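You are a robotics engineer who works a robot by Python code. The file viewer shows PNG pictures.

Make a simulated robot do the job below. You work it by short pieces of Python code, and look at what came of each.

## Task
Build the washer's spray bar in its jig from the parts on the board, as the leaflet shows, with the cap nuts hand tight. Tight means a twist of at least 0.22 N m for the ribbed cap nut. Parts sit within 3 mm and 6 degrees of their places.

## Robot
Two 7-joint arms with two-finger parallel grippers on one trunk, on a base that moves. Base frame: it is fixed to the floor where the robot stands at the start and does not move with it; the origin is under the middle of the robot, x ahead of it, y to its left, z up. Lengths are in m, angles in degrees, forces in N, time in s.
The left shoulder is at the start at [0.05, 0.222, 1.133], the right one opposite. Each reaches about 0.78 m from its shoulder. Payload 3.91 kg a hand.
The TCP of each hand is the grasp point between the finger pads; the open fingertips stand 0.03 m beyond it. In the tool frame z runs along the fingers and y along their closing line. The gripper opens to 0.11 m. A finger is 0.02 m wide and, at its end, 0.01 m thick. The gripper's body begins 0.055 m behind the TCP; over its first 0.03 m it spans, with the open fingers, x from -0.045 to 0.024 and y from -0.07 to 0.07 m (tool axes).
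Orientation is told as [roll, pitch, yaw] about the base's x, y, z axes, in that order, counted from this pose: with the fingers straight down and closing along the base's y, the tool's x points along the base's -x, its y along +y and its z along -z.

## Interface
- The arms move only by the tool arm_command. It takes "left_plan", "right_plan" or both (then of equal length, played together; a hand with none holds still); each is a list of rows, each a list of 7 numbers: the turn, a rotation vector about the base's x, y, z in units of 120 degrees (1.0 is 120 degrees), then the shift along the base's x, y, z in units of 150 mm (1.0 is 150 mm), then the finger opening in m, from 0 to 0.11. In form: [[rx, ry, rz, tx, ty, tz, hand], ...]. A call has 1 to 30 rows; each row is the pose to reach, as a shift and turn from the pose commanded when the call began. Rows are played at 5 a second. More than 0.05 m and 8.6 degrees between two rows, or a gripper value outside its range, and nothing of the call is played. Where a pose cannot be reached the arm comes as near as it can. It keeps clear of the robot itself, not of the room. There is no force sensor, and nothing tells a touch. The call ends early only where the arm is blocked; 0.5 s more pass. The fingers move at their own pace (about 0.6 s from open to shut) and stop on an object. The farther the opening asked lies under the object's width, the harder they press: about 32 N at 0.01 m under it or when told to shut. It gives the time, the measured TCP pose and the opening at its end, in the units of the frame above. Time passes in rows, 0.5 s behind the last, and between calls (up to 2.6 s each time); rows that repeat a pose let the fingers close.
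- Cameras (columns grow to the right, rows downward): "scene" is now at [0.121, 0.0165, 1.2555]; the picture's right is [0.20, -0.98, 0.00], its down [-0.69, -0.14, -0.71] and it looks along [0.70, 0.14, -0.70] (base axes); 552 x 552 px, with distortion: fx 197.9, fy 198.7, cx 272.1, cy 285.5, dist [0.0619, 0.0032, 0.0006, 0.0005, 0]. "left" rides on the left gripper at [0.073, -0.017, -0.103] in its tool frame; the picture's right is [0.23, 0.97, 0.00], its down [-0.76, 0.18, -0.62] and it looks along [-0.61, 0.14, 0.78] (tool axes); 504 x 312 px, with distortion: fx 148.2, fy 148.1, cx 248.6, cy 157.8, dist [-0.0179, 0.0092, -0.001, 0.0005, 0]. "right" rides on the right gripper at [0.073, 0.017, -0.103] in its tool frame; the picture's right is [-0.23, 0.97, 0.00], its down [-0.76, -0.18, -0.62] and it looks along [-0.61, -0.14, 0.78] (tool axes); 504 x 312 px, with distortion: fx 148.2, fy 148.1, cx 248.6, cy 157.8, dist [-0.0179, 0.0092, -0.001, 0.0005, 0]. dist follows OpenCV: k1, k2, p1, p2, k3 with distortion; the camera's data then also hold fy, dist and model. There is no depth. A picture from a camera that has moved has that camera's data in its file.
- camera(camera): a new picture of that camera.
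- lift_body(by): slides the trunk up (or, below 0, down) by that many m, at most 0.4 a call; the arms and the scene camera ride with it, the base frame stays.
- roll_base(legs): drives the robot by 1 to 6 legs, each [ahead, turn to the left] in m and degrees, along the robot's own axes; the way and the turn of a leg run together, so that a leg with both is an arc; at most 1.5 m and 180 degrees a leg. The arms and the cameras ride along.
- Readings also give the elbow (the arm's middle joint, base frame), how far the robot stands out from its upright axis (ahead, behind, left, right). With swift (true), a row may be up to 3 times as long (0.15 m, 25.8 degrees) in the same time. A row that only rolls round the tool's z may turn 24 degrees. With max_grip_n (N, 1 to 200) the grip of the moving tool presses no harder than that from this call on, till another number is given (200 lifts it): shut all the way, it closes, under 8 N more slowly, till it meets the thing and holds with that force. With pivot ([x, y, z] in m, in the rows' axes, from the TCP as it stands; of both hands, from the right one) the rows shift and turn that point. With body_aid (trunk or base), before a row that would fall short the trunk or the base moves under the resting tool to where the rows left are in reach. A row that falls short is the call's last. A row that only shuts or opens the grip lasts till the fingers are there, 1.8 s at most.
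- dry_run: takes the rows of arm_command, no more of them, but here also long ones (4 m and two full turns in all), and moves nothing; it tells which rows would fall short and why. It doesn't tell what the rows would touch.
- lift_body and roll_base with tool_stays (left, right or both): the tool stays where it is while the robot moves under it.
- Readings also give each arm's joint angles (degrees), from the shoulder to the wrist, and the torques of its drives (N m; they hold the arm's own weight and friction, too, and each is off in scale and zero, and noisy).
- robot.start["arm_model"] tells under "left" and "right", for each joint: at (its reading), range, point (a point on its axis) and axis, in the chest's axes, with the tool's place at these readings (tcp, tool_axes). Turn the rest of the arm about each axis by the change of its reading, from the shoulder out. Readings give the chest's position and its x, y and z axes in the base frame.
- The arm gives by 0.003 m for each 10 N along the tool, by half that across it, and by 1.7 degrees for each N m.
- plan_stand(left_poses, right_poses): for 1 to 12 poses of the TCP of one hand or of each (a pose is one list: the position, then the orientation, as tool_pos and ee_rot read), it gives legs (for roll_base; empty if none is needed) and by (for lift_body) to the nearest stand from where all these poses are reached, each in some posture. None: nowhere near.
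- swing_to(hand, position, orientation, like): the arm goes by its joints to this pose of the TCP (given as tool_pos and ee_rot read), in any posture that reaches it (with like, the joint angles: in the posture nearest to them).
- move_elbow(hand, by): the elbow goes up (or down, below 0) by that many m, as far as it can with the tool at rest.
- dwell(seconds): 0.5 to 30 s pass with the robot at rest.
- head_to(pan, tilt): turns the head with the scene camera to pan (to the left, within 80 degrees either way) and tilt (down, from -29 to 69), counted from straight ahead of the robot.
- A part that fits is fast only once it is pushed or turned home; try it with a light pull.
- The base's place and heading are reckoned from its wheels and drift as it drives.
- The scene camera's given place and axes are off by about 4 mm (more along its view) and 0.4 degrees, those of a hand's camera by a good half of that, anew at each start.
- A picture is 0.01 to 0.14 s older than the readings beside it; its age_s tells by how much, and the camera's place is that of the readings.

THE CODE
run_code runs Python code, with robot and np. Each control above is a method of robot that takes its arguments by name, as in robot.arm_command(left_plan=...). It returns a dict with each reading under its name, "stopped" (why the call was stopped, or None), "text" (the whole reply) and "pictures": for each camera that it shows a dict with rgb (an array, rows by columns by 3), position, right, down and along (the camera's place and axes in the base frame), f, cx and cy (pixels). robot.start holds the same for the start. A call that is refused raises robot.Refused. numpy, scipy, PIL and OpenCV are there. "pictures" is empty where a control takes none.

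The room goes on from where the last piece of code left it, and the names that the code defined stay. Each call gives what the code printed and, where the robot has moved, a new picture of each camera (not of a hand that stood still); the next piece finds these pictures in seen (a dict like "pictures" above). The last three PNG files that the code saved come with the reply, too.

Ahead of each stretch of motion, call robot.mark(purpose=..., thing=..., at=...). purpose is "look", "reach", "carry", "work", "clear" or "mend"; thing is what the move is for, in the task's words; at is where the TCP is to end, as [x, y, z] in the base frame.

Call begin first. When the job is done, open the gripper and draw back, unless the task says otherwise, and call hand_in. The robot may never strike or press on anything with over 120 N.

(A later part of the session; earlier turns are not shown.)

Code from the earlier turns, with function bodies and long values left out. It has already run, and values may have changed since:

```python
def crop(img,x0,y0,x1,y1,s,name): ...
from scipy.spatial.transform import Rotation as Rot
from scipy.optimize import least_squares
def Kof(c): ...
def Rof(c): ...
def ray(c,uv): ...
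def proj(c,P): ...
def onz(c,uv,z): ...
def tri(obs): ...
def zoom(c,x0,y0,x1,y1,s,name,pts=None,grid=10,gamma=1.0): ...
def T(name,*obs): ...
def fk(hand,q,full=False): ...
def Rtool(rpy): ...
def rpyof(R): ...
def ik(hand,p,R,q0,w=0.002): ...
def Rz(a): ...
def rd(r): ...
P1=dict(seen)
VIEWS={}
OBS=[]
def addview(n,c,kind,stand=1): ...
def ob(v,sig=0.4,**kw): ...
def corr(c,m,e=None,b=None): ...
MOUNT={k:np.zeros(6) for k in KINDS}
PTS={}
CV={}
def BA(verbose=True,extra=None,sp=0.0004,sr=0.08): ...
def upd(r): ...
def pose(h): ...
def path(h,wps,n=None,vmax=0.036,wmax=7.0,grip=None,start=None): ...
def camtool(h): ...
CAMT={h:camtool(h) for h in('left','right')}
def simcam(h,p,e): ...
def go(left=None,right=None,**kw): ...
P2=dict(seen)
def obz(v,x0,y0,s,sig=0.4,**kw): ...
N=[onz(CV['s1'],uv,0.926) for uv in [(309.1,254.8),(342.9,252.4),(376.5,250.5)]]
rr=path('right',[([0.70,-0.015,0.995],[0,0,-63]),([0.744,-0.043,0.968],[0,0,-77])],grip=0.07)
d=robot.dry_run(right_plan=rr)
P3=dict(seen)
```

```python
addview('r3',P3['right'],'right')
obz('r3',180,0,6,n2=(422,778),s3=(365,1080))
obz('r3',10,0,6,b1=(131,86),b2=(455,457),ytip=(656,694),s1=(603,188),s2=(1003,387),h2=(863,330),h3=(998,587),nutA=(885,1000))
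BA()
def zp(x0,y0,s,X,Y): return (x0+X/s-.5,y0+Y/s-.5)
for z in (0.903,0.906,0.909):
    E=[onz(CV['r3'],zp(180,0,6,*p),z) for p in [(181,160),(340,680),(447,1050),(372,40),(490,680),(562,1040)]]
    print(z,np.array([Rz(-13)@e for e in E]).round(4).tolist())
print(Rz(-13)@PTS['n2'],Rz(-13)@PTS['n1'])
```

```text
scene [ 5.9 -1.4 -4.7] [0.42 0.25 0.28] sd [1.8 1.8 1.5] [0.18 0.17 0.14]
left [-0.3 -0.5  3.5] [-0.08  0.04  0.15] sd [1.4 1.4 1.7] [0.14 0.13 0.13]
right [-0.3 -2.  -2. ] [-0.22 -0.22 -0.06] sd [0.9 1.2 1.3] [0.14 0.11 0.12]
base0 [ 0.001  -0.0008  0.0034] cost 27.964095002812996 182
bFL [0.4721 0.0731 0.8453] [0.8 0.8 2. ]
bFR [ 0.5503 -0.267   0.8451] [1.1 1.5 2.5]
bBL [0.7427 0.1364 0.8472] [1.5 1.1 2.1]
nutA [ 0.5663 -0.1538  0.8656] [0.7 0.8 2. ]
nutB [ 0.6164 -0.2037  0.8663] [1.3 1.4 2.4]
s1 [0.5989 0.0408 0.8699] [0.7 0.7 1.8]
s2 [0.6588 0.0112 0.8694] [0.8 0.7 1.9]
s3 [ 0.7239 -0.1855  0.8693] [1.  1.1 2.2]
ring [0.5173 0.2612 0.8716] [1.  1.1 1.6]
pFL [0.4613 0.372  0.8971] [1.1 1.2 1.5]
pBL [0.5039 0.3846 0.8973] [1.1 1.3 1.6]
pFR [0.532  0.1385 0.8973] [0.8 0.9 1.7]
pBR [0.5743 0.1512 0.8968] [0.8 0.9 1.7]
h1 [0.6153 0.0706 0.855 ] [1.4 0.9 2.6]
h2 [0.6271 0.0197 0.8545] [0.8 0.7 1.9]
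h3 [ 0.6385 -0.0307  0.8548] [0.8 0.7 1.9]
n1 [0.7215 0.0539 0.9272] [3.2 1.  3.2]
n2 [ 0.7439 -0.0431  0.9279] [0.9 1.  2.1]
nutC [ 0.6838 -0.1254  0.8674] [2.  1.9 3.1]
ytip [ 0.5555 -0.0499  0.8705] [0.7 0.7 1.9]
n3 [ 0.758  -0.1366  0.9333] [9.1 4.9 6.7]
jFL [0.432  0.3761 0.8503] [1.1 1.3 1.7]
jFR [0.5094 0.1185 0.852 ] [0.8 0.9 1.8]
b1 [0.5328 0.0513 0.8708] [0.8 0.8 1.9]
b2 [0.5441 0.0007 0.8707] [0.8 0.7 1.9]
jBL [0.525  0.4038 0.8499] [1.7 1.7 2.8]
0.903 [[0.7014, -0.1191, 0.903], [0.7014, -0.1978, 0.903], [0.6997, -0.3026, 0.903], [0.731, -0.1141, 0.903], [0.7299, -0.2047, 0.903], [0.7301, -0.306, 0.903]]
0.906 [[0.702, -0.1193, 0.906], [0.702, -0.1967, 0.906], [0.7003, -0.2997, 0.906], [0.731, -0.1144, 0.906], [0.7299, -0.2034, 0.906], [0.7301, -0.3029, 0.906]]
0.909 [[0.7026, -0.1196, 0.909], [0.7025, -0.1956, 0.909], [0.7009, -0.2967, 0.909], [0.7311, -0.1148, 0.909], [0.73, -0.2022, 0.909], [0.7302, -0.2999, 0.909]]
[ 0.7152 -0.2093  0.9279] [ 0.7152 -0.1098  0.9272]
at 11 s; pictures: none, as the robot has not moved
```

```python
r=upd(robot.camera(camera='right')); print(r['right_tool_pos'],r['right_ee_rot'],r['t'])
CMD={'right':(np.array([0.7442,-0.0447,0.9684]),Rtool([-0.1,-0.1,-77.3])),'left':(np.array([0.44,0.555,0.975]),Rtool([-30,5,15]))}
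_go=go
def go(left=None,right=None,**kw):
    r=_go(left,right,**kw)
    for h,rows in (('left',left),('right',right)):
        if rows is None: continue
        if r['stopped'] is None:
            p,R=CMD[h]; a=np.array(rows[-1]); CMD[h]=(p+a[3:6]*0.15,Rot.from_rotvec(np.radians(a[:3]*120)).as_matrix()@R)
        else:
            print(r['text']); CMD[h]=pose(h)
    print('  cmd',CMD['right'][0],rpyof(CMD['right'][1]).round(2),'meas-cmd mm',((pose('right')[0]-CMD['right'][0])*1000).round(1))
    return r
def cpath(wps,h='right',**kw): return path(h,wps,start=CMD[h],**kw)
def hold(rows,g,n=1):
    return rows+[rows[-1][:6]+[g] for _ in range(n)]
ZERO=[[0.]*6+[0.]]
rr=cpath([([0.7442,-0.0431,0.9145],[0.2,0.1,-77.1])],n=5,grip=0.055)
rr=hold(rr,0.055,1); rr=hold(rr,0.0,1)
r=go(right=rr)
```

```text
Traceback (most recent call last):
  File "code19", line 2, in <module>
    r=upd(robot.camera(camera='right')); print(r['right_tool_pos'],r['right_ee_rot'],r['t'])
                                               ~^^^^^^^^^^^^^^^^^^
KeyError: 'right_tool_pos'
at 11 s; pictures: none, as the robot has not moved
```

```python
print(r.keys(),r['text'])
CMD={'right':(np.array([0.7442,-0.0447,0.9684]),Rtool([-0.1,-0.1,-77.3])),'left':(np.array([0.44,0.555,0.975]),Rtool([-30,5,15]))}
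_go=go
def go(left=None,right=None,**kw):
    r=_go(left,right,**kw)
    for h,rows in (('left',left),('right',right)):
        if rows is None: continue
        if r['stopped'] is None:
            p,R=CMD[h]; a=np.array(rows[-1]); CMD[h]=(p+a[3:6]*0.15,Rot.from_rotvec(np.radians(a[:3]*120)).as_matrix()@R)
        else:
            print(r['text']); CMD[h]=pose(h)
    print('  cmd',CMD['right'][0],rpyof(CMD['right'][1]).round(2),'meas-cmd mm',((pose('right')[0]-CMD['right'][0])*1000).round(1))
    return r
def cpath(wps,h='right',**kw): return path(h,wps,start=CMD[h],**kw)
def hold(rows,g,n=1):
    return rows+[rows[-1][:6]+[g] for _ in range(n)]
rr=cpath([([0.7442,-0.0431,0.9145],[0.2,0.1,-77.1])],n=5,grip=0.055)
rr=hold(rr,0.0,1)
r=go(right=rr)
```

```text
dict_keys(['stopped', 'text', 'taken', 'pictures']) taken
t 12.3 stopped None R [0.7446, -0.0423, 0.9148] [0.1, -0.1, -77.0] 0.0298 q [90.3, 55.3, -95.5, 74.7, -88.5, 84.9, -57.8] tau [12.17, 0.85, 5.6, -0.24, 0.09, -0.04, 0.07]
  cmd [ 0.7442 -0.0431  0.9145] [  0.2   0.1 -77.1] meas-cmd mm [0.4 0.8 0.3]
at 12 s; pictures: scene, right
```

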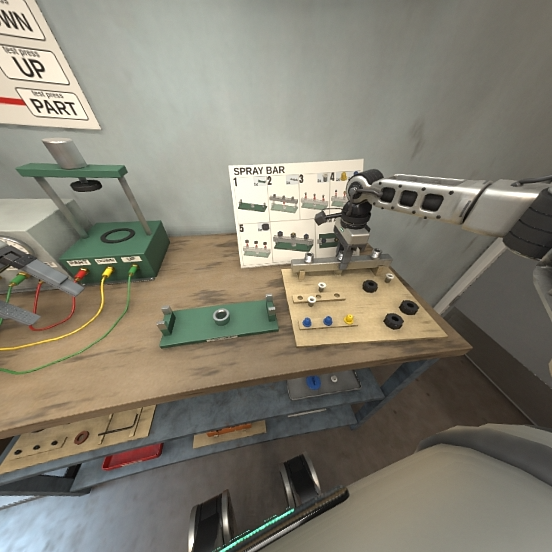

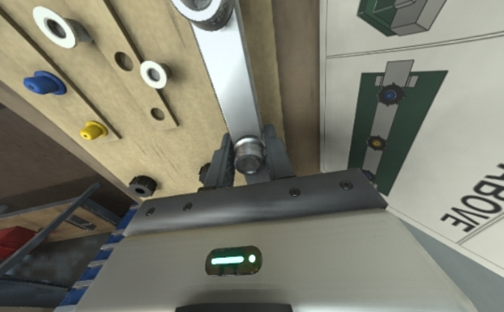

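```python
P4=dict(seen); G4=pose('right')
zoom(P4['right'],170,90,320,200,9,'a.png')
zoom(P4['right'],10,0,210,205,6,'b.png')
zoom(P4['scene'],280,225,410,300,10,'c.png')
```

```text
at 12 s; pictures: a.png, b.png, c.png
```

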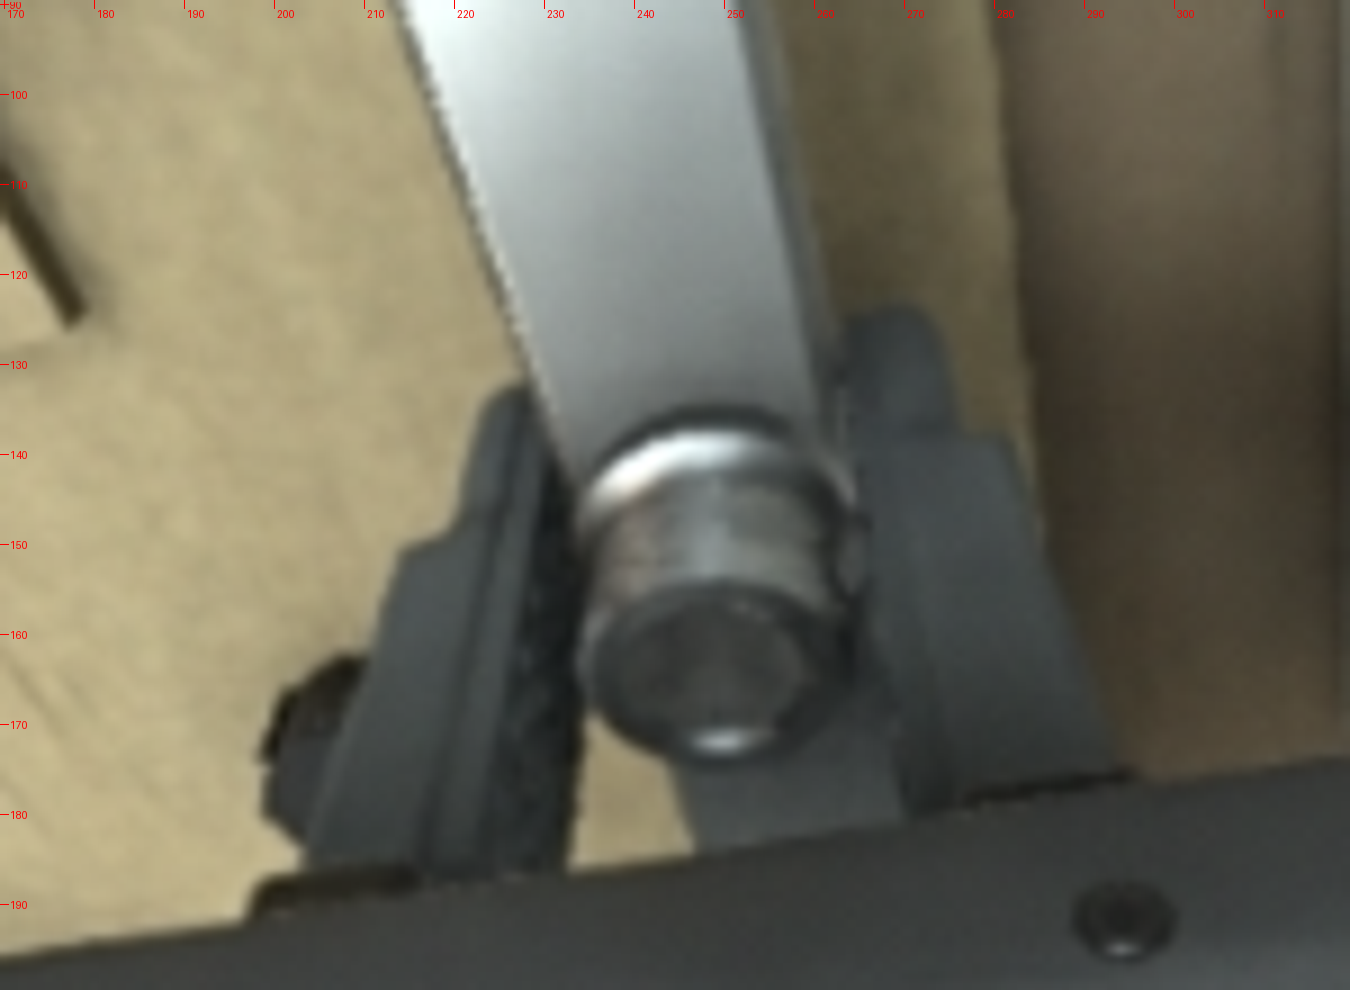

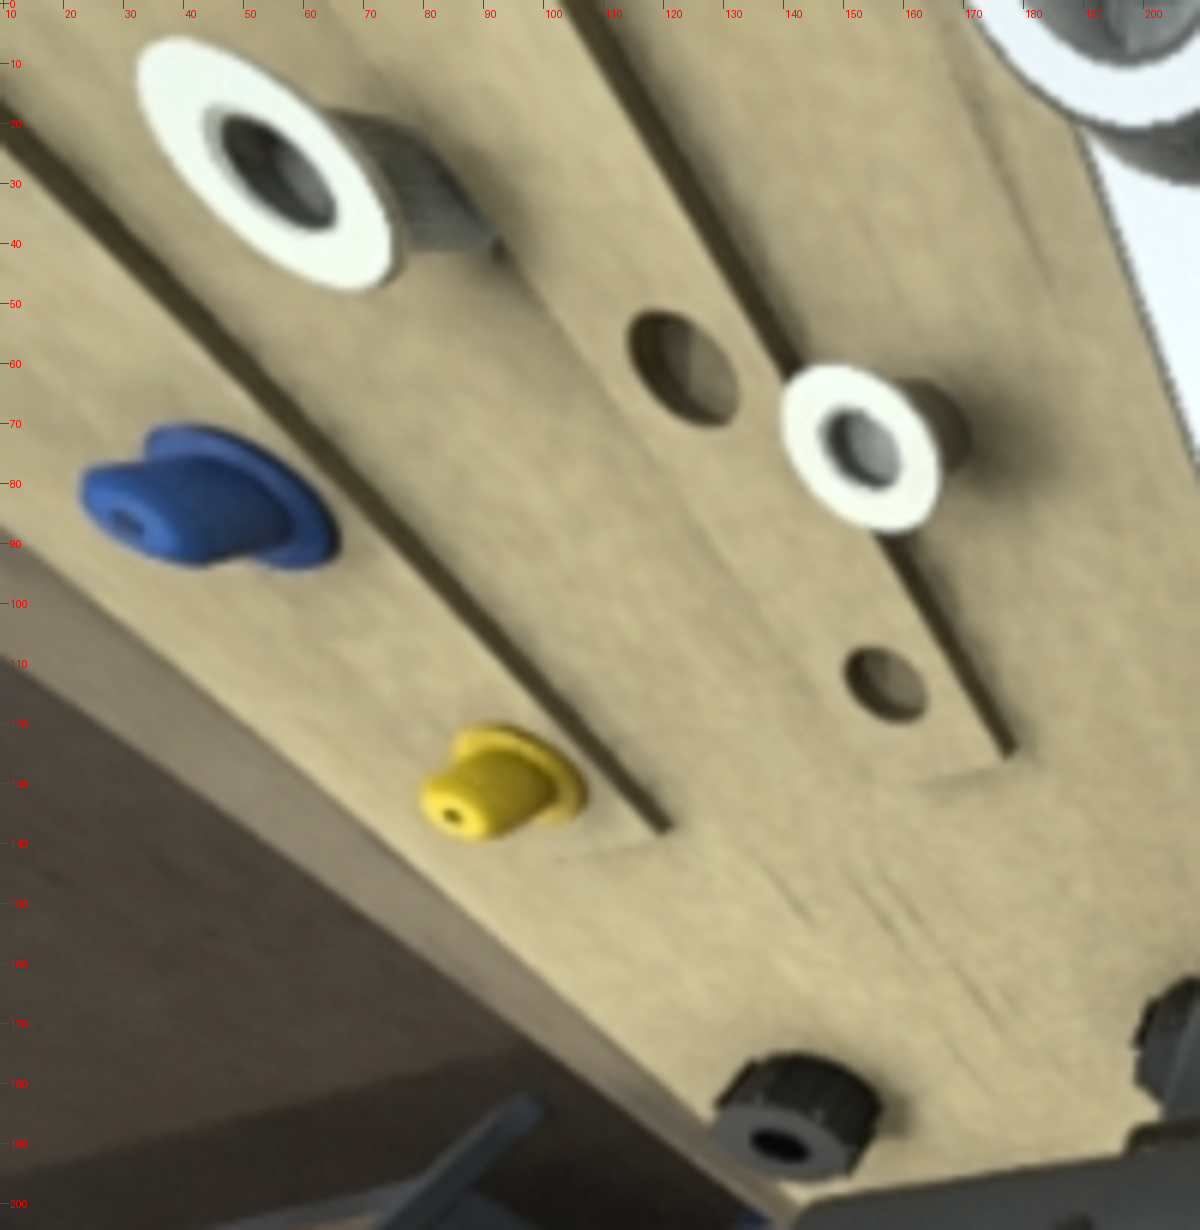

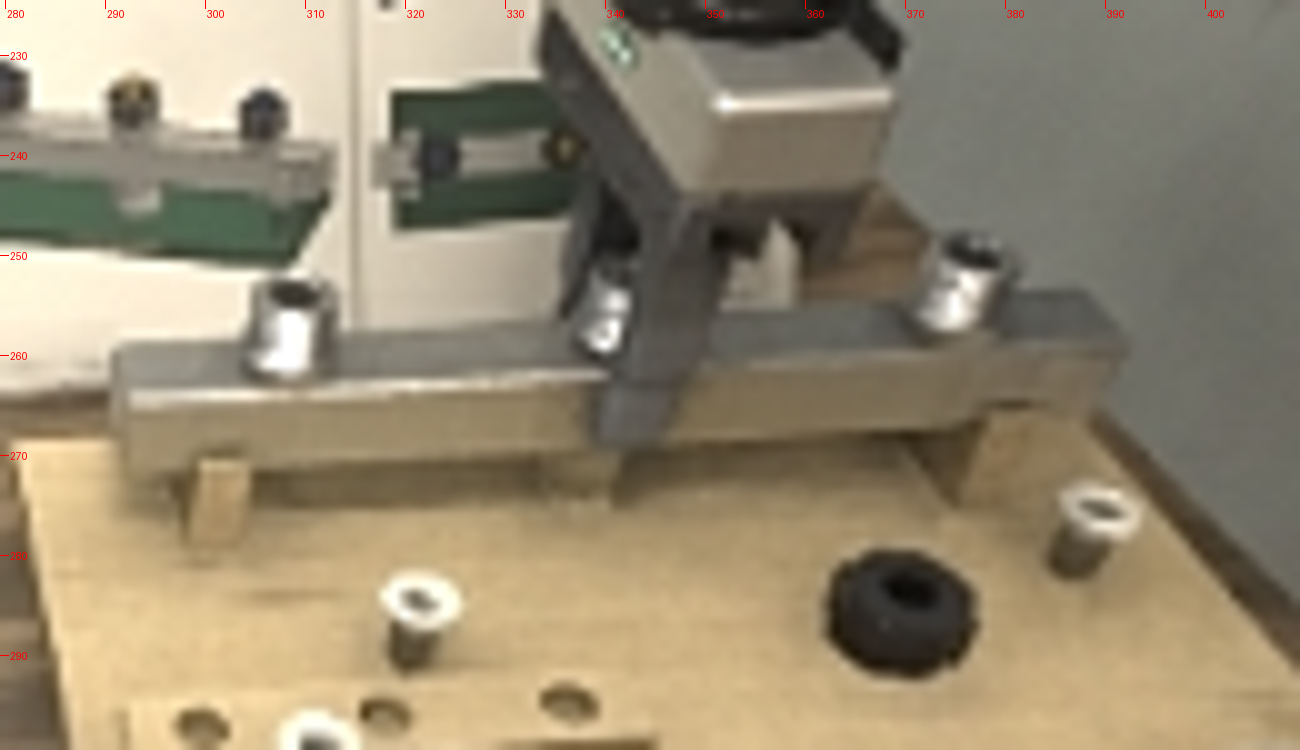

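```python
from scipy.ndimage import map_coordinates, gaussian_filter
def chan(c,ch='gray'):
    a=c['rgb'].astype(float)
    return {'gray':lambda:a.mean(2),'blue':lambda:a[...,2],'br':lambda:a[...,2]-a[...,0],'yb':lambda:(a[...,0]+a[...,1])/2-a[...,2]}[ch]()
def circ(C,r,n=60,ang=None):
    t=np.radians(np.linspace(0,360,n,endpoint=False) if ang is None else np.linspace(ang[0],ang[1],n))
    return np.array(C)+r*np.stack([np.cos(t),np.sin(t),0*t],1)
def fitc(c,C,r,sign=-1,ch='gray',w=0.003,ang=None,fixr=False,it=3,ret=False):
    img=chan(c,ch); C=np.array(C,float); H,W=img.shape
    for k in range(it):
        ww=w if k==0 else w*0.7
        rs=np.linspace(r-ww,r+ww,41); D=circ([0,0,0],1,72,ang); pts=[];wt=[]
        for dvec in D:
            uv=proj(c,C+rs[:,None]*dvec)
            if uv.min()<1 or uv[:,0].max()>W-2 or uv[:,1].max()>H-2: continue
            pr=map_coordinates(img,[uv[:,1],uv[:,0]],order=3,prefilter=False)
            g=sign*np.gradient(pr); i=np.argmax(g)
            if i in(0,40) or g[i]<=0: continue
            m=(g>0.6*g[i]); lo=i; hi=i
            while lo>0 and m[lo-1]: lo-=1
            while hi<40 and m[hi+1]: hi+=1
            gg=g[lo:hi+1]-0.6*g[i]; rr_=(rs[lo:hi+1]*gg).sum()/gg.sum()
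            pts.append(C+rr_*dvec); wt.append(g[i])
        pts=np.array(pts); wt=np.array(wt)/np.median(wt); wt=np.minimum(wt,1)
        s=least_squares(lambda x:wt*(np.linalg.norm(pts[:,:2]-x[:2],axis=1)-(r if fixr else x[2]))*1000,[C[0],C[1],r],loss='cauchy',f_scale=0.25,x_scale=0.001)
        C[:2]=s.x[:2]
        if not fixr: r=s.x[2]
    rms=np.median(np.abs(s.fun))
    return (C,r,rms,pts) if ret else (C,r,rms)
def cc(c,kind='right'): return corr(c,MOUNT[kind])
def setob(v,k,uv,sig):
    OBS[:]=[o for o in OBS if not(o[0]==v and o[1]==k)]; OBS.append((v,k,np.array(uv,float),sig))
def obc(v,k,r,sig=0.2,C=None,**kw):
    c=CV[v] if v in CV else cc(VIEWS[v][0],VIEWS[v][1])
    C,r,rms=fitc(c,PTS[k] if C is None else C,r,**kw); uv=proj(c,C)[0]; print(v,k,C,'r %.2f rms %.2f'%(r*1000,rms),uv.round(2)); setob(v,k,uv,sig)
addview('r4',P4['right'],'right')
obz('r4',10,0,6,b2=(127,522),ytip=(453,816),nutA=(780,1145),sig=0.35)
for v in ('r2','r3','r4'):
    for k in('s1','s2'): obc(v,k,0.011,ch='blue')
    for k in('h2','h3'): obc(v,k,0.007,sign=1,sig=0.3)
obc('r2','h1',0.007,sign=1,sig=0.3)
obc('r1','s1',0.011,ch='blue',sig=0.3); obc('s1','s1',0.011,ch='blue',sig=0.3);obc('s1','s2',0.011,ch='blue',sig=0.3);obc('s1','s3',0.011,ch='blue',sig=0.3)
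obc('r1','ring',0.02,sig=0.25);obc('l1','ring',0.02,sig=0.25);obc('l0','ring',0.02,sig=0.25);obc('s1','ring',0.02,sig=0.3)
BA()
```

```text
r2 s1 [0.5993 0.0404 0.8699] r 10.88 rms 0.09 [247.95 107.85]
r2 s2 [0.6596 0.0109 0.8694] r 11.05 rms 0.06 [254.96 140.29]
r2 h2 [0.6274 0.0197 0.8545] r 7.65 rms 0.11 [248.54 122.75]
r2 h3 [ 0.6385 -0.0308  0.8548] r 7.50 rms 0.04 [232.98 140.25]
r3 s1 [0.5989 0.0403 0.8699] r 10.84 rms 0.07 [110.31  31.54]
r3 s2 [0.6586 0.0107 0.8694] r 10.89 rms 0.06 [176.61  64.42]
r3 h2 [0.6271 0.0194 0.8545] r 7.60 rms 0.03 [153.42  54.77]
r3 h3 [ 0.6387 -0.0311  0.8548] r 7.56 rms 0.05 [176.09  97.64]
r4 s1 [0.5993 0.0407 0.8699] r 10.83 rms 0.04 [55.1  28.61]
r4 s2 [0.659  0.0112 0.8694] r 10.91 rms 0.06 [153.17  74.84]
r4 h2 [0.6274 0.0199 0.8545] r 7.59 rms 0.04 [123.71  61.31]
r4 h3 [ 0.6392 -0.0307  0.8548] r 7.52 rms 0.03 [157.32 113.84]
r2 h1 [0.6157 0.0704 0.855 ] r 7.67 rms 0.08 [266.94 101.77]
r1 s1 [0.5993 0.0408 0.8699] r 11.12 rms 0.12 [209.48 132.75]
s1 s1 [0.5987 0.0406 0.8699] r 11.00 rms 0.24 [311.29 299.88]
s1 s2 [0.6592 0.0113 0.8694] r 10.99 rms 0.12 [321.46 285.4 ]
s1 s3 [ 0.7245 -0.1857  0.8693] r 10.73 rms 0.26 [389.21 276.35]
r1 ring [0.518  0.2616 0.8716] r 19.66 rms 0.06 [296.38 122.81]
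l1 ring [0.5182 0.2613 0.8716] r 19.50 rms 0.17 [137.88  23.61]
l0 ring [0.5182 0.2615 0.8716] r 20.10 rms 0.10 [257.74  94.55]
s1 ring [0.5176 0.2616 0.8716] r 19.15 rms 0.16 [220.8 315. ]
scene [ 5.9 -1.5 -4.8] [0.42 0.25 0.3 ] sd [1.7 1.8 1.4] [0.18 0.16 0.13]
left [-0.3 -0.6  3.5] [-0.08  0.04  0.15] sd [1.4 1.4 1.7] [0.14 0.13 0.12]
right [-0.4 -2.  -2. ] [-0.21 -0.21 -0.04] sd [0.8 1.1 1.3] [0.13 0.11 0.11]
base0 [ 0.001  -0.0009  0.0036] cost 29.976878274996917 196
bFL [0.472  0.0732 0.8454] [0.8 0.8 1.9]
bFR [ 0.5503 -0.2671  0.845 ] [1.1 1.5 2.4]
bBL [0.7425 0.1364 0.8472] [1.5 1.1 2. ]
nutA [ 0.5663 -0.154   0.8654] [0.6 0.7 1.8]
nutB [ 0.6164 -0.2038  0.8662] [1.3 1.3 2.4]
s1 [0.5991 0.0406 0.8699] [0.7 0.6 1.7]
s2 [0.659  0.0111 0.8698] [0.7 0.6 1.7]
s3 [ 0.724  -0.1855  0.8692] [1.  1.  2.1]
ring [0.5179 0.2614 0.8716] [0.9 1.  1.6]
pFL [0.4612 0.3719 0.8971] [1.1 1.2 1.5]
pBL [0.5039 0.3845 0.8973] [1.1 1.2 1.6]
pFR [0.5319 0.1386 0.8973] [0.7 0.8 1.6]
pBR [0.5741 0.1513 0.8968] [0.8 0.9 1.7]
h1 [0.6155 0.0705 0.8547] [1.2 0.8 2.5]
h2 [0.6272 0.0197 0.8544] [0.7 0.6 1.8]
h3 [ 0.6387 -0.0309  0.8543] [0.7 0.6 1.8]
n1 [0.7212 0.0539 0.9272] [3.1 0.9 3.2]
n2 [ 0.744  -0.043   0.9276] [0.9 0.9 2. ]
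nutC [ 0.6838 -0.1254  0.8673] [2.  1.9 3. ]
ytip [ 0.5555 -0.0499  0.8702] [0.7 0.6 1.8]
n3 [ 0.758  -0.1367  0.9331] [9.1 4.9 6.6]
jFL [0.432  0.3761 0.8504] [1.1 1.2 1.7]
jFR [0.5093 0.1186 0.852 ] [0.8 0.9 1.8]
b1 [0.5328 0.0515 0.8706] [0.8 0.7 1.8]
b2 [0.544  0.0008 0.8703] [0.8 0.6 1.8]
jBL [0.5249 0.4038 0.8499] [1.7 1.6 2.7]
at 12 s; pictures: none, as the robot has not moved
```

```python
n2b=onz(CV['r4'],zp(170,90,9,716,674),0.9276); print(n2b,G4[1].T@(n2b-G4[0]))
robot.mark(purpose='carry',thing='spray bar',at=[0.518,0.2615,0.914])
rr=cpath([([0.743,-0.042,0.955],[0.1,0.1,-77]),([0.70,0.02,0.99],[0,0,-76]),([0.56,0.21,0.99],[0,0,-73.6]),([0.5184,0.2617,0.948],[0,0,-73.2])],vmax=0.03)
d=robot.dry_run(right_plan=rr); print(len(rr),d['text'])
if 'every row' in d['text']: r=go(right=rr); PL=robot.camera(camera='left')['pictures']['left']; zoom(PL,30,0,230,130,7,'a.png')
```

```text
[ 0.7438 -0.0434  0.9276] [-0.0009 -0.001  -0.0128]
20 every row is in reach
t 16.8 stopped None R [0.5185, 0.2622, 0.9481] [-0.1, 0.1, -73.1] 0.0298 q [93.5, 14.6, -93.3, 88.1, -86.5, 87.6, -7.6] tau [15.45, 1.3, 7.59, -0.7, 0.13, 0.02, 0.07]
  cmd [0.5184 0.2617 0.948 ] [  0.    0.  -73.2] meas-cmd mm [0.1 0.5 0.1]
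at 17 s; pictures: scene, right, a.png
```

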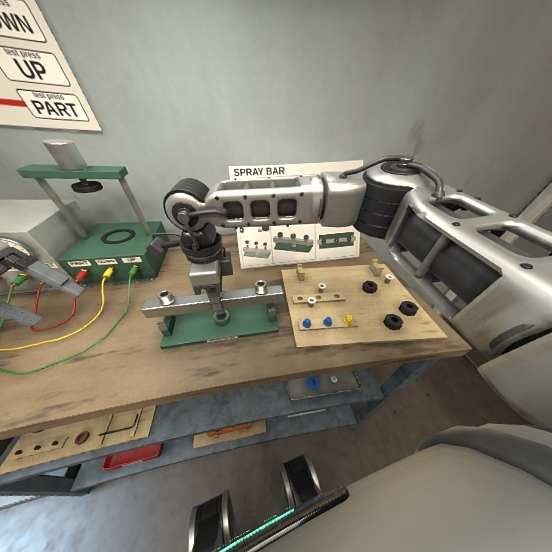

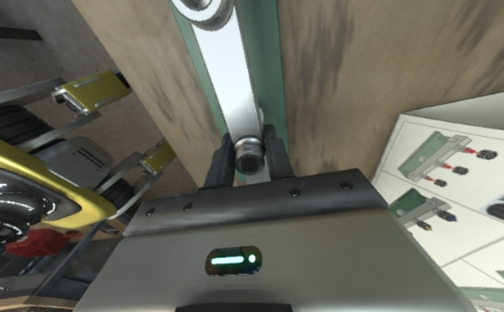

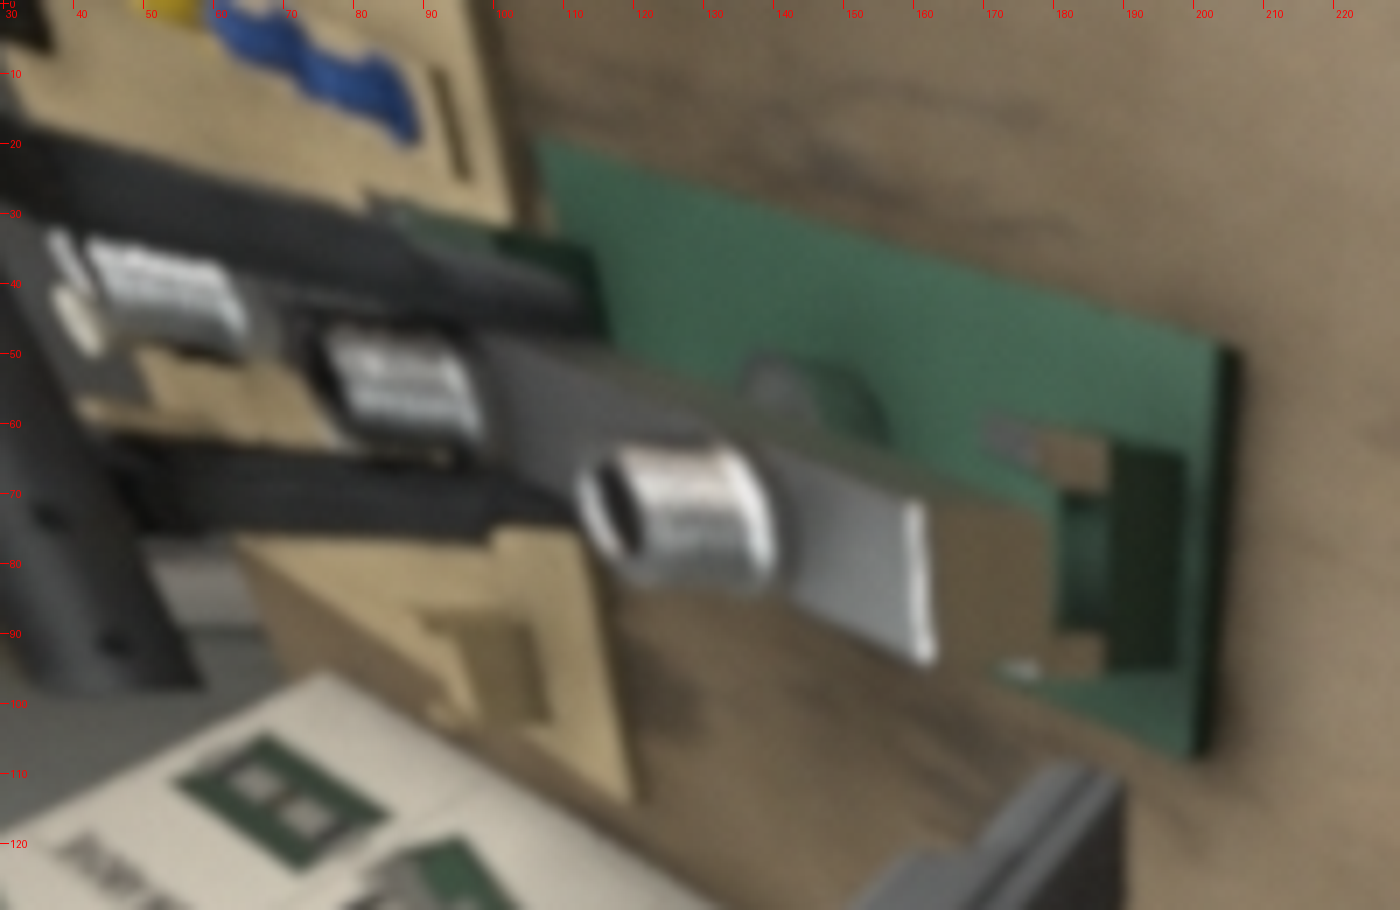

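```python
P5=dict(seen); P5['left']=PL
JC=np.array([0.5179,0.2615,0]); JR=Rz(16.8)
def J(u,v,z): return JC+JR@np.array([u,v,z])
def toJ(P): return JR.T@(np.array(P)-JC)
def onv(c,uv,v):
    o=toJ(c['position']); d=JR.T@ray(c,uv); return o+d*(v-o[1])/d[1]
def onu(c,uv,u):
    o=toJ(c['position']); d=JR.T@ray(c,uv); return o+d*(u-o[0])/d[0]
for p in [(1268,505),(1268,768),(1355,520),(1343,765),(1188,490),(1188,782)]: print('saddle',onv(CV['l2'],zp(30,0,8,*p),0.130))
for p in [(797,27),(828,62),(768,158),(737,123),(962,212),(991,243),(928,323),(900,293)]: print('postR',toJ(onz(CV['r2'],zp(150,0,6,*p),0.897)))
cl=cc(PL,'left')
for vv in(0.148,0.152):
  for p in [(915,503),(928,662),(1058,525)]: print('bar end',onv(cl,zp(30,0,7,*p),vv))
cs=cc(P5['scene'],'scene')
tp,tR=pose('right'); n2=tp+tR@np.array([-0.0009,0,-0.0128])
pts=np.vstack([circ(n2+tR@np.array([k*0.1,0,0]),0.012,12) for k in(-1,0,1)])
zoom(cs,135,270,295,355,9,'a.png',pts=proj(cs,pts))
zoom(cl,30,0,230,130,7,'b.png',pts=proj(cl,pts))
cr=cc(P5['right']); 
pts=[J(u,v,0.851) for u in(-0.0485,0.0485) for v in np.linspace(-0.13,0.13,14)]
zoom(cr,160,0,320,190,6,'c.png',pts=proj(cr,np.vstack([pts,circ(J(0,0,0.8716),0.0197,24)])))
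print(toJ(PTS['jFL']),toJ(PTS['jFR']),toJ(PTS['jBL']))
```

```text
saddle [-0.0259  0.13    0.8772]
saddle [0.0243 0.13   0.8756]
saddle [-0.0257  0.13    0.8538]
saddle [0.0246 0.13   0.8532]
saddle [-0.0262  0.13    0.8959]
saddle [0.0261 0.13   0.8965]
postR [-0.0259 -0.1139  0.897 ]
postR [-0.0182 -0.1139  0.897 ]
postR [-0.0184 -0.1298  0.897 ]
postR [-0.0264 -0.1295  0.897 ]
postR [ 0.0181 -0.1139  0.897 ]
postR [ 0.0265 -0.1137  0.897 ]
postR [ 0.0263 -0.1299  0.897 ]
postR [ 0.0177 -0.1297  0.897 ]
bar end [-0.013   0.148   0.9372]
bar end [0.0145 0.148  0.9367]
bar end [-0.0112  0.148   0.9062]
bar end [-0.0138  0.152   0.94  ]
bar end [0.0132 0.152  0.9395]
bar end [-0.012   0.152   0.9097]
[-0.0491  0.1345  0.8504] [-0.0495 -0.1344  0.852 ] [0.0479 0.1342 0.8499]
at 17 s; pictures: a.png, b.png, c.png
```

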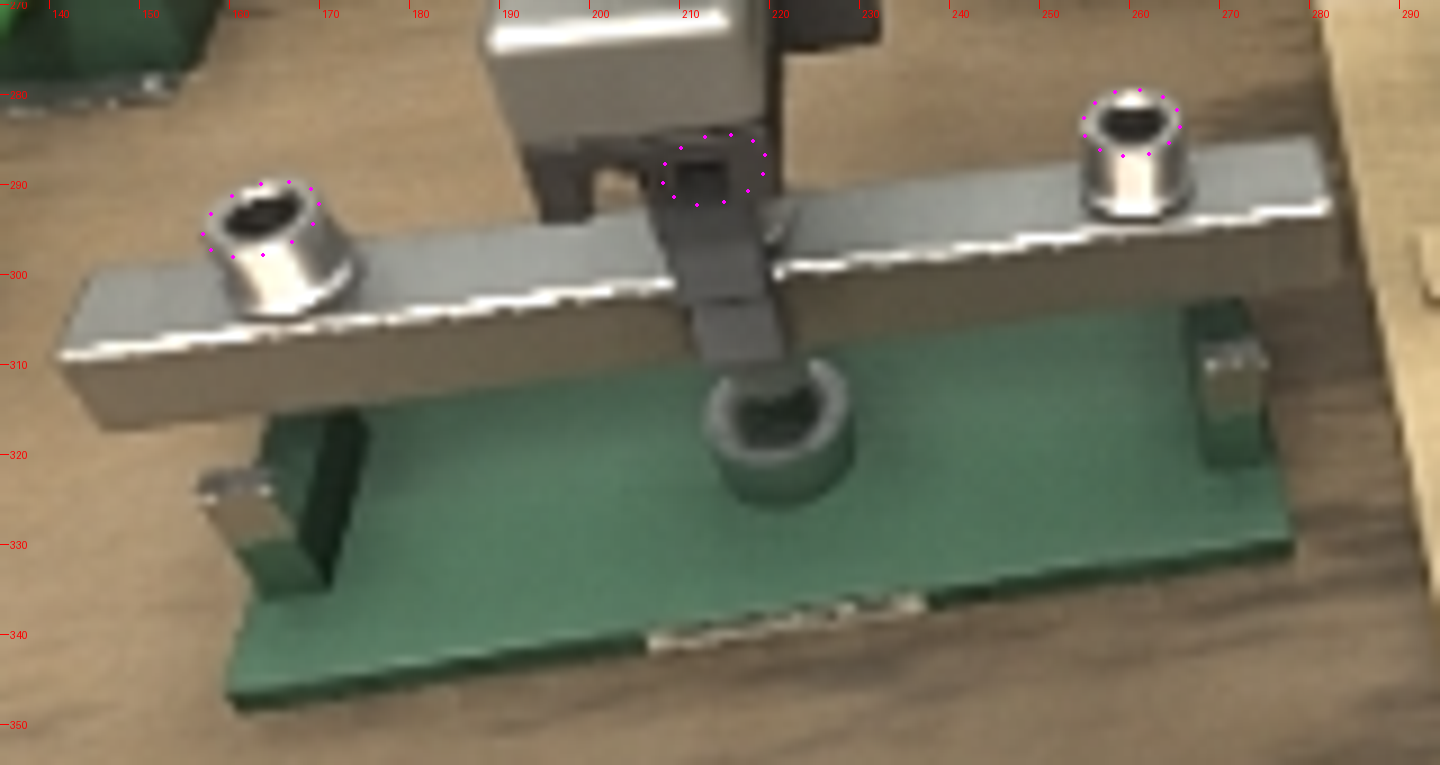

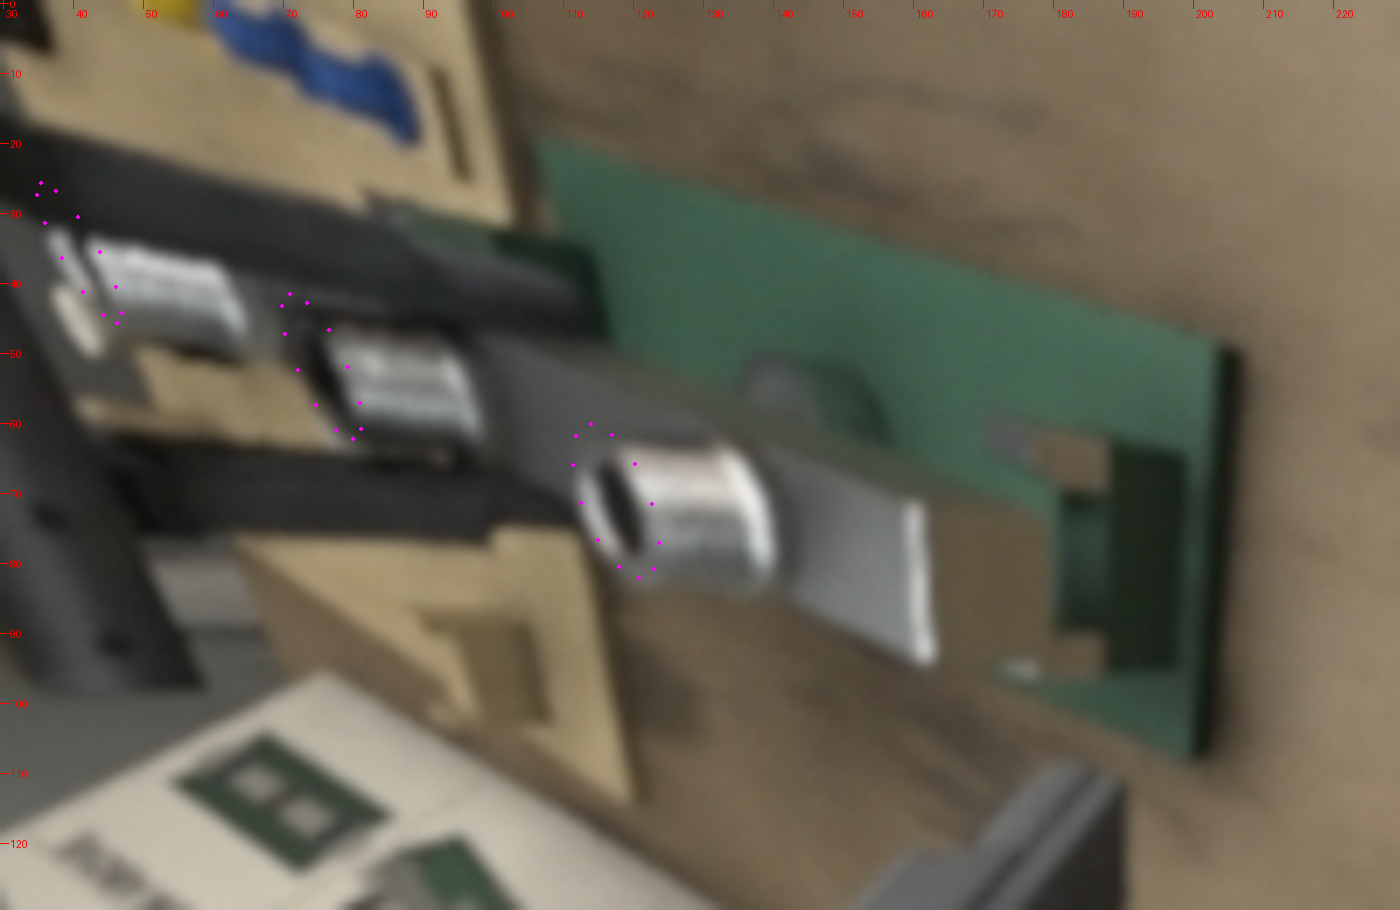

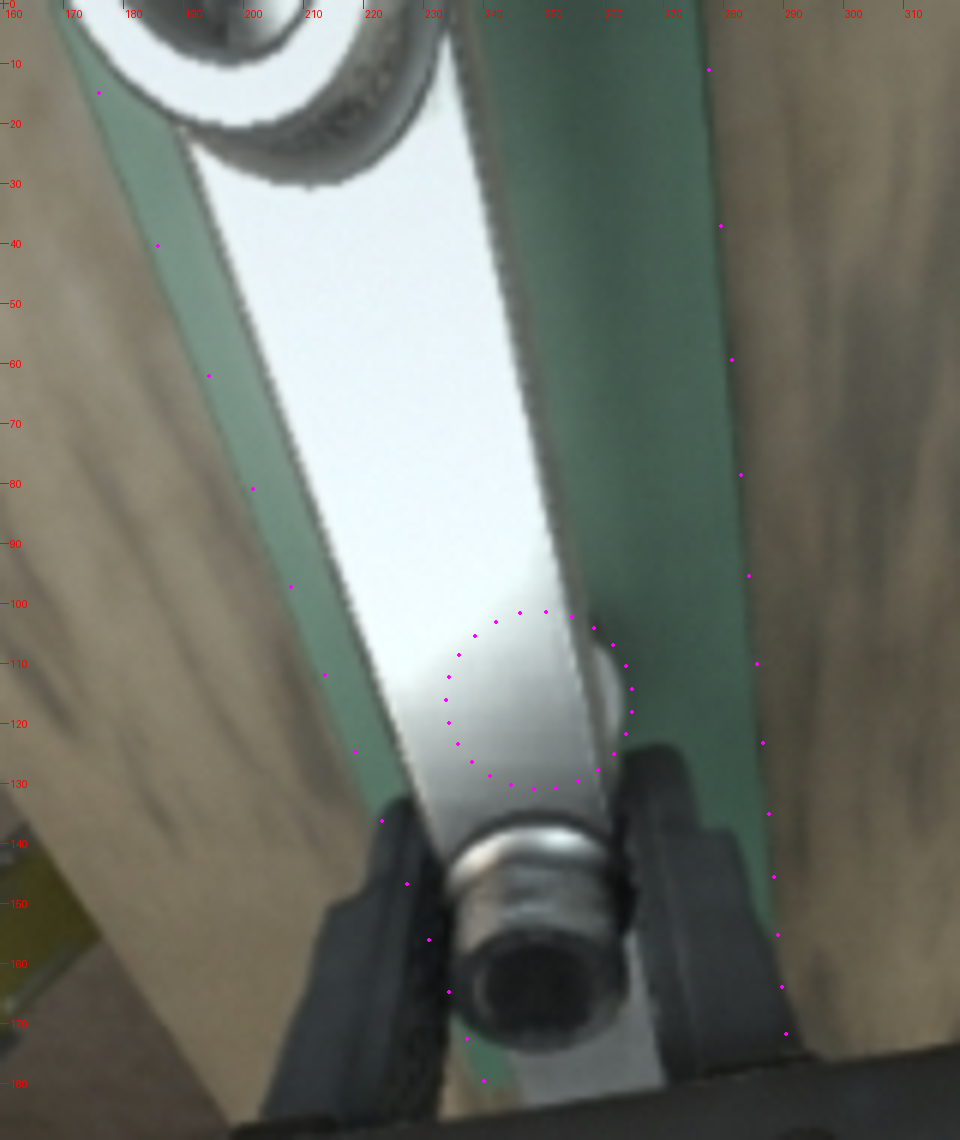

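```python
rr=cpath([([0.5181,0.2617,0.9140],[0,0,-73.2])],n=6)
r=go(right=rr); PL=robot.camera(camera='left')['pictures']['left']; zoom(PL,30,0,230,130,7,'a.png')
```

```text
t 18.1 stopped None R [0.518, 0.2616, 0.9178] [0.1, 0.1, -73.2] 0.0298 q [91.1, 14.2, -96.2, 87.9, -88.8, 84.1, -7.3] tau [13.55, 1.13, 6.0, -1.22, -0.43, -0.32, 0.09]
  cmd [0.5181 0.2617 0.914 ] [  0.    0.  -73.2] meas-cmd mm [-0.1 -0.1  3.8]
at 18 s; pictures: scene, right, a.png
```

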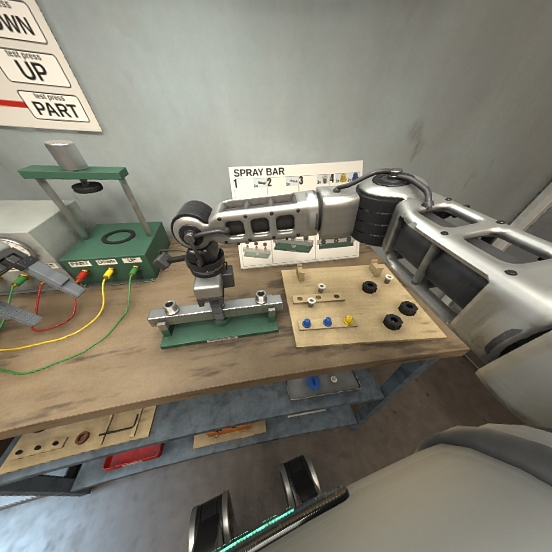

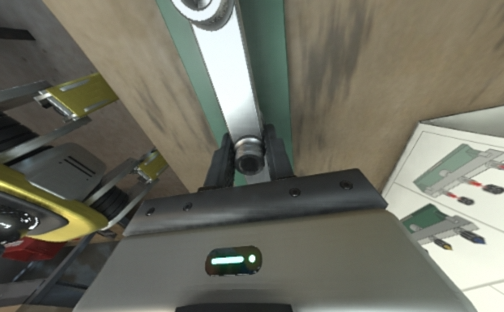

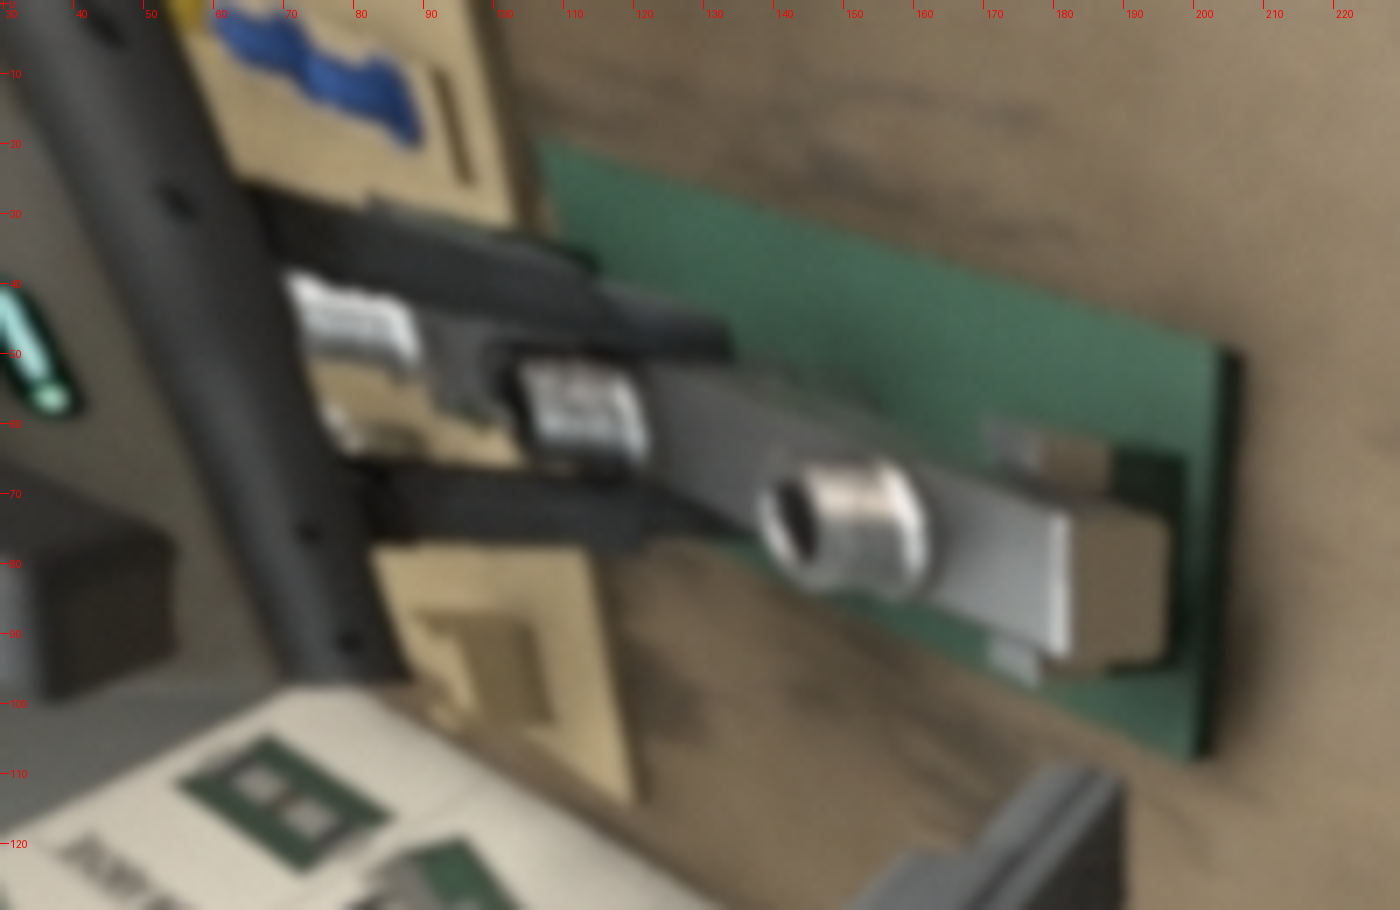

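```python
P6=dict(seen); P6['left']=PL; G6=pose('right')
cl=cc(PL,'left')
for p in [(1062,515),(1062,655),(1170,520),(1168,660)]: print('bar end',onv(cl,zp(30,0,7,*p),0.150))
zoom(P6['scene'],135,280,295,355,9,'a.png')
zoom(P6['right'],170,90,320,200,9,'b.png')
```

```text
bar end [-0.0163  0.15    0.9076]
bar end [0.0108 0.15   0.9076]
bar end [-0.0171  0.15    0.8783]
bar end [0.0132 0.15   0.8767]
at 18 s; pictures: a.png, b.png
```

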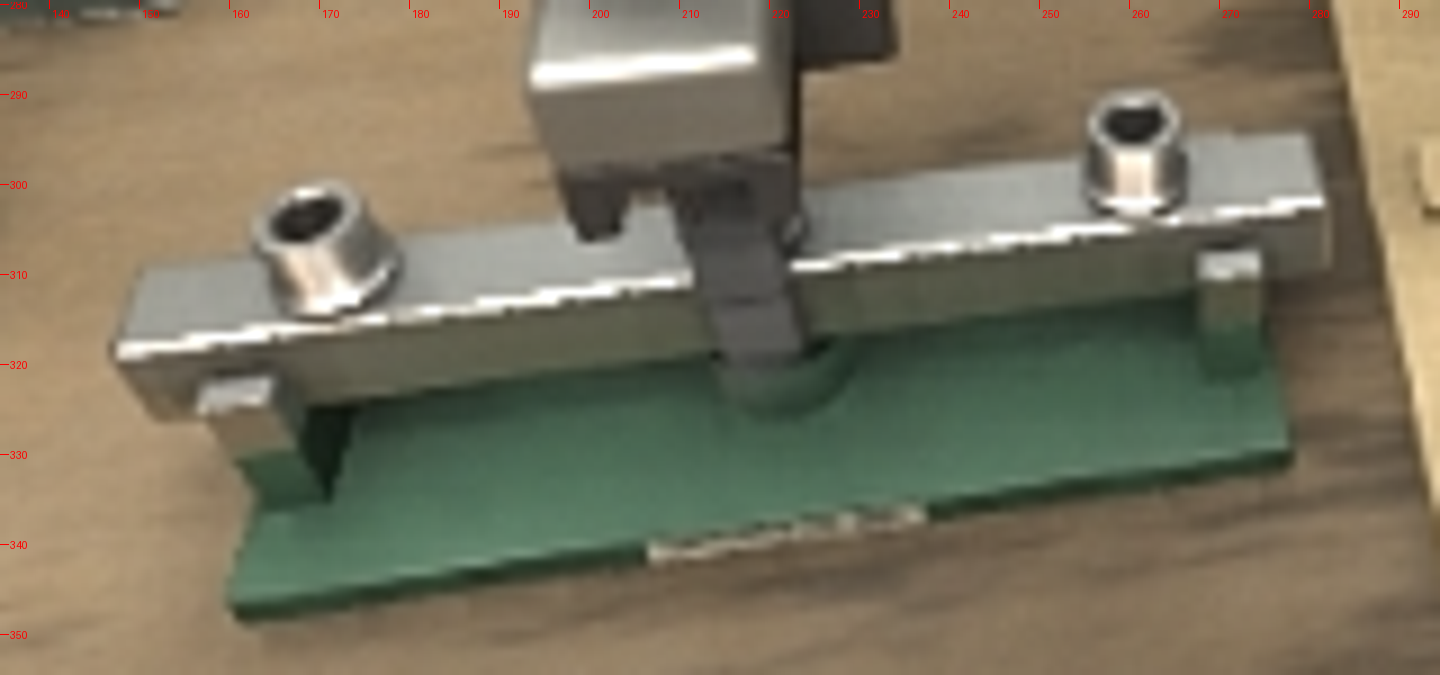

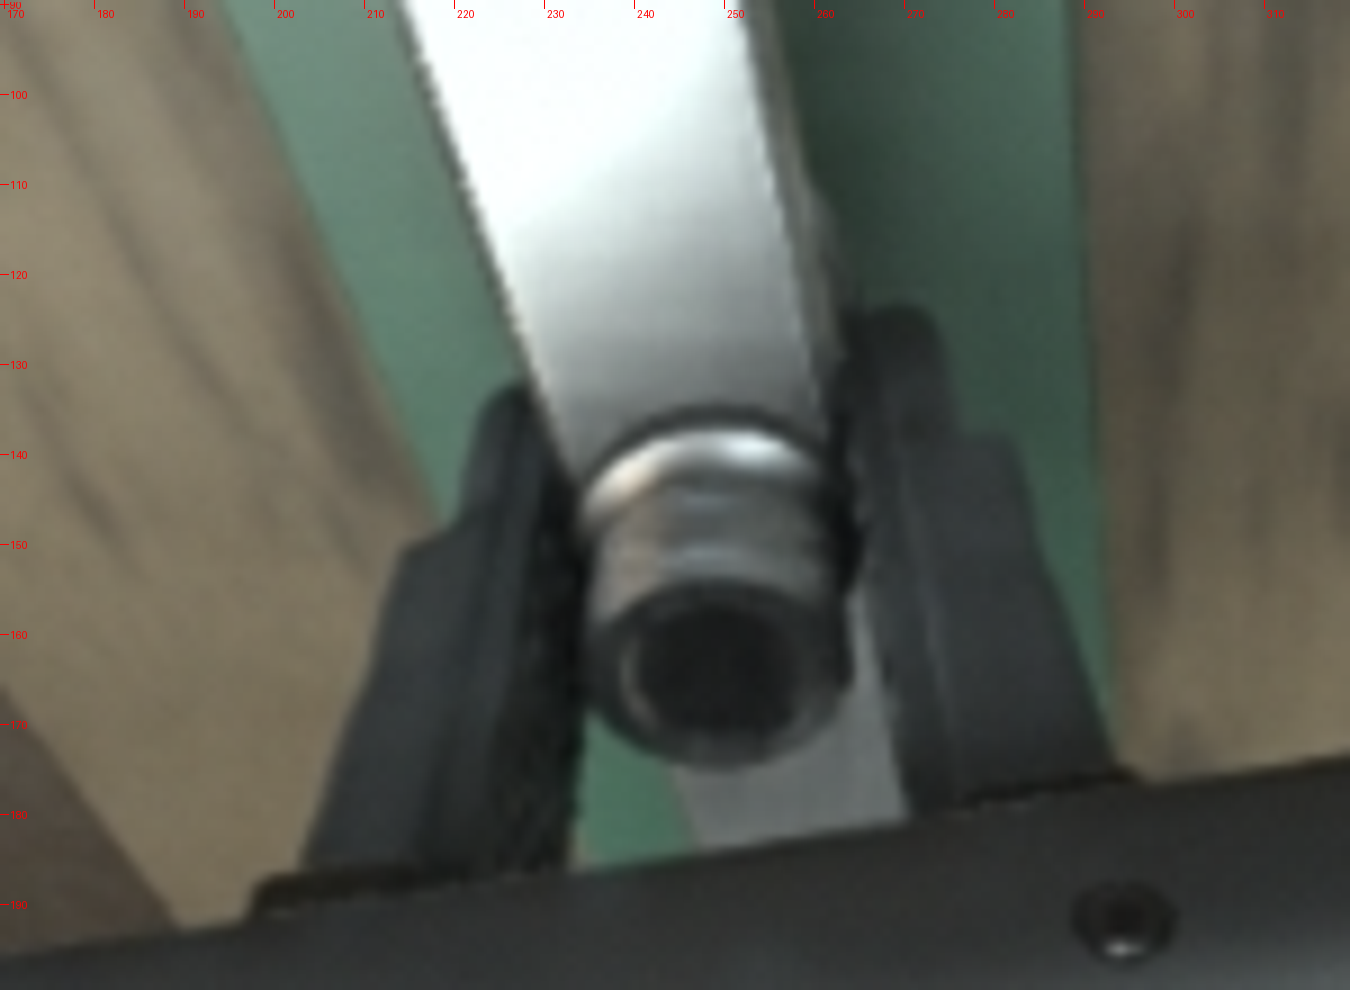

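```python
def toolcam(h='right',m=None):
    c=dict(P1[h]); p,Rc=CAMT[h]; c.update(position=p,right=Rc[0],down=Rc[1],along=Rc[2]); return corr(c,MOUNT[h] if m is None else m)
# nominal mount from several readings
for c,g in ((P4['right'],G4),(P6['right'],G6)): print(g[1].T@(c['position']-g[0]),(Rof(c)@g[1]).round(4).tolist())
CAMT['right']=(np.mean([g[1].T@(c['position']-g[0]) for c,g in ((P4['right'],G4),(P6['right'],G6))],0),np.mean([Rof(c)@g[1] for c,g in ((P4['right'],G4),(P6['right'],G6))],0))
tc=toolcam(); print(tc['position'])
def fpts(w): return np.array([[x,s*(w/2+t),z] for s in(-1,1) for x in(-0.01,0.01) for t,z in((0,0.03),(0,0.02),(0,0.01),(0,0))])
zoom(P2['right'],165,125,225,185,16,'a.png',pts=proj(tc,fpts(0.1098)),grid=5,gamma=0.7)
zoom(P2['right'],290,105,350,165,16,'b.png',pts=proj(tc,fpts(0.1098)),grid=5,gamma=0.7)
zoom(P3['right'],190,110,315,180,11,'c.png',pts=proj(tc,fpts(0.07)),grid=5,gamma=0.7)
```

```text
[ 0.0729  0.017  -0.1019] [[-0.2266, 0.974, 0.0014], [-0.7618, -0.1763, -0.6234], [-0.6069, -0.1423, 0.7819]]
[ 0.074   0.0178 -0.1023] [[-0.2273, 0.9738, -0.0005], [-0.7606, -0.1778, -0.6243], [-0.6081, -0.1415, 0.7811]]
[ 0.0763  0.0176 -0.1024]
at 18 s; pictures: a.png, b.png, c.png
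```

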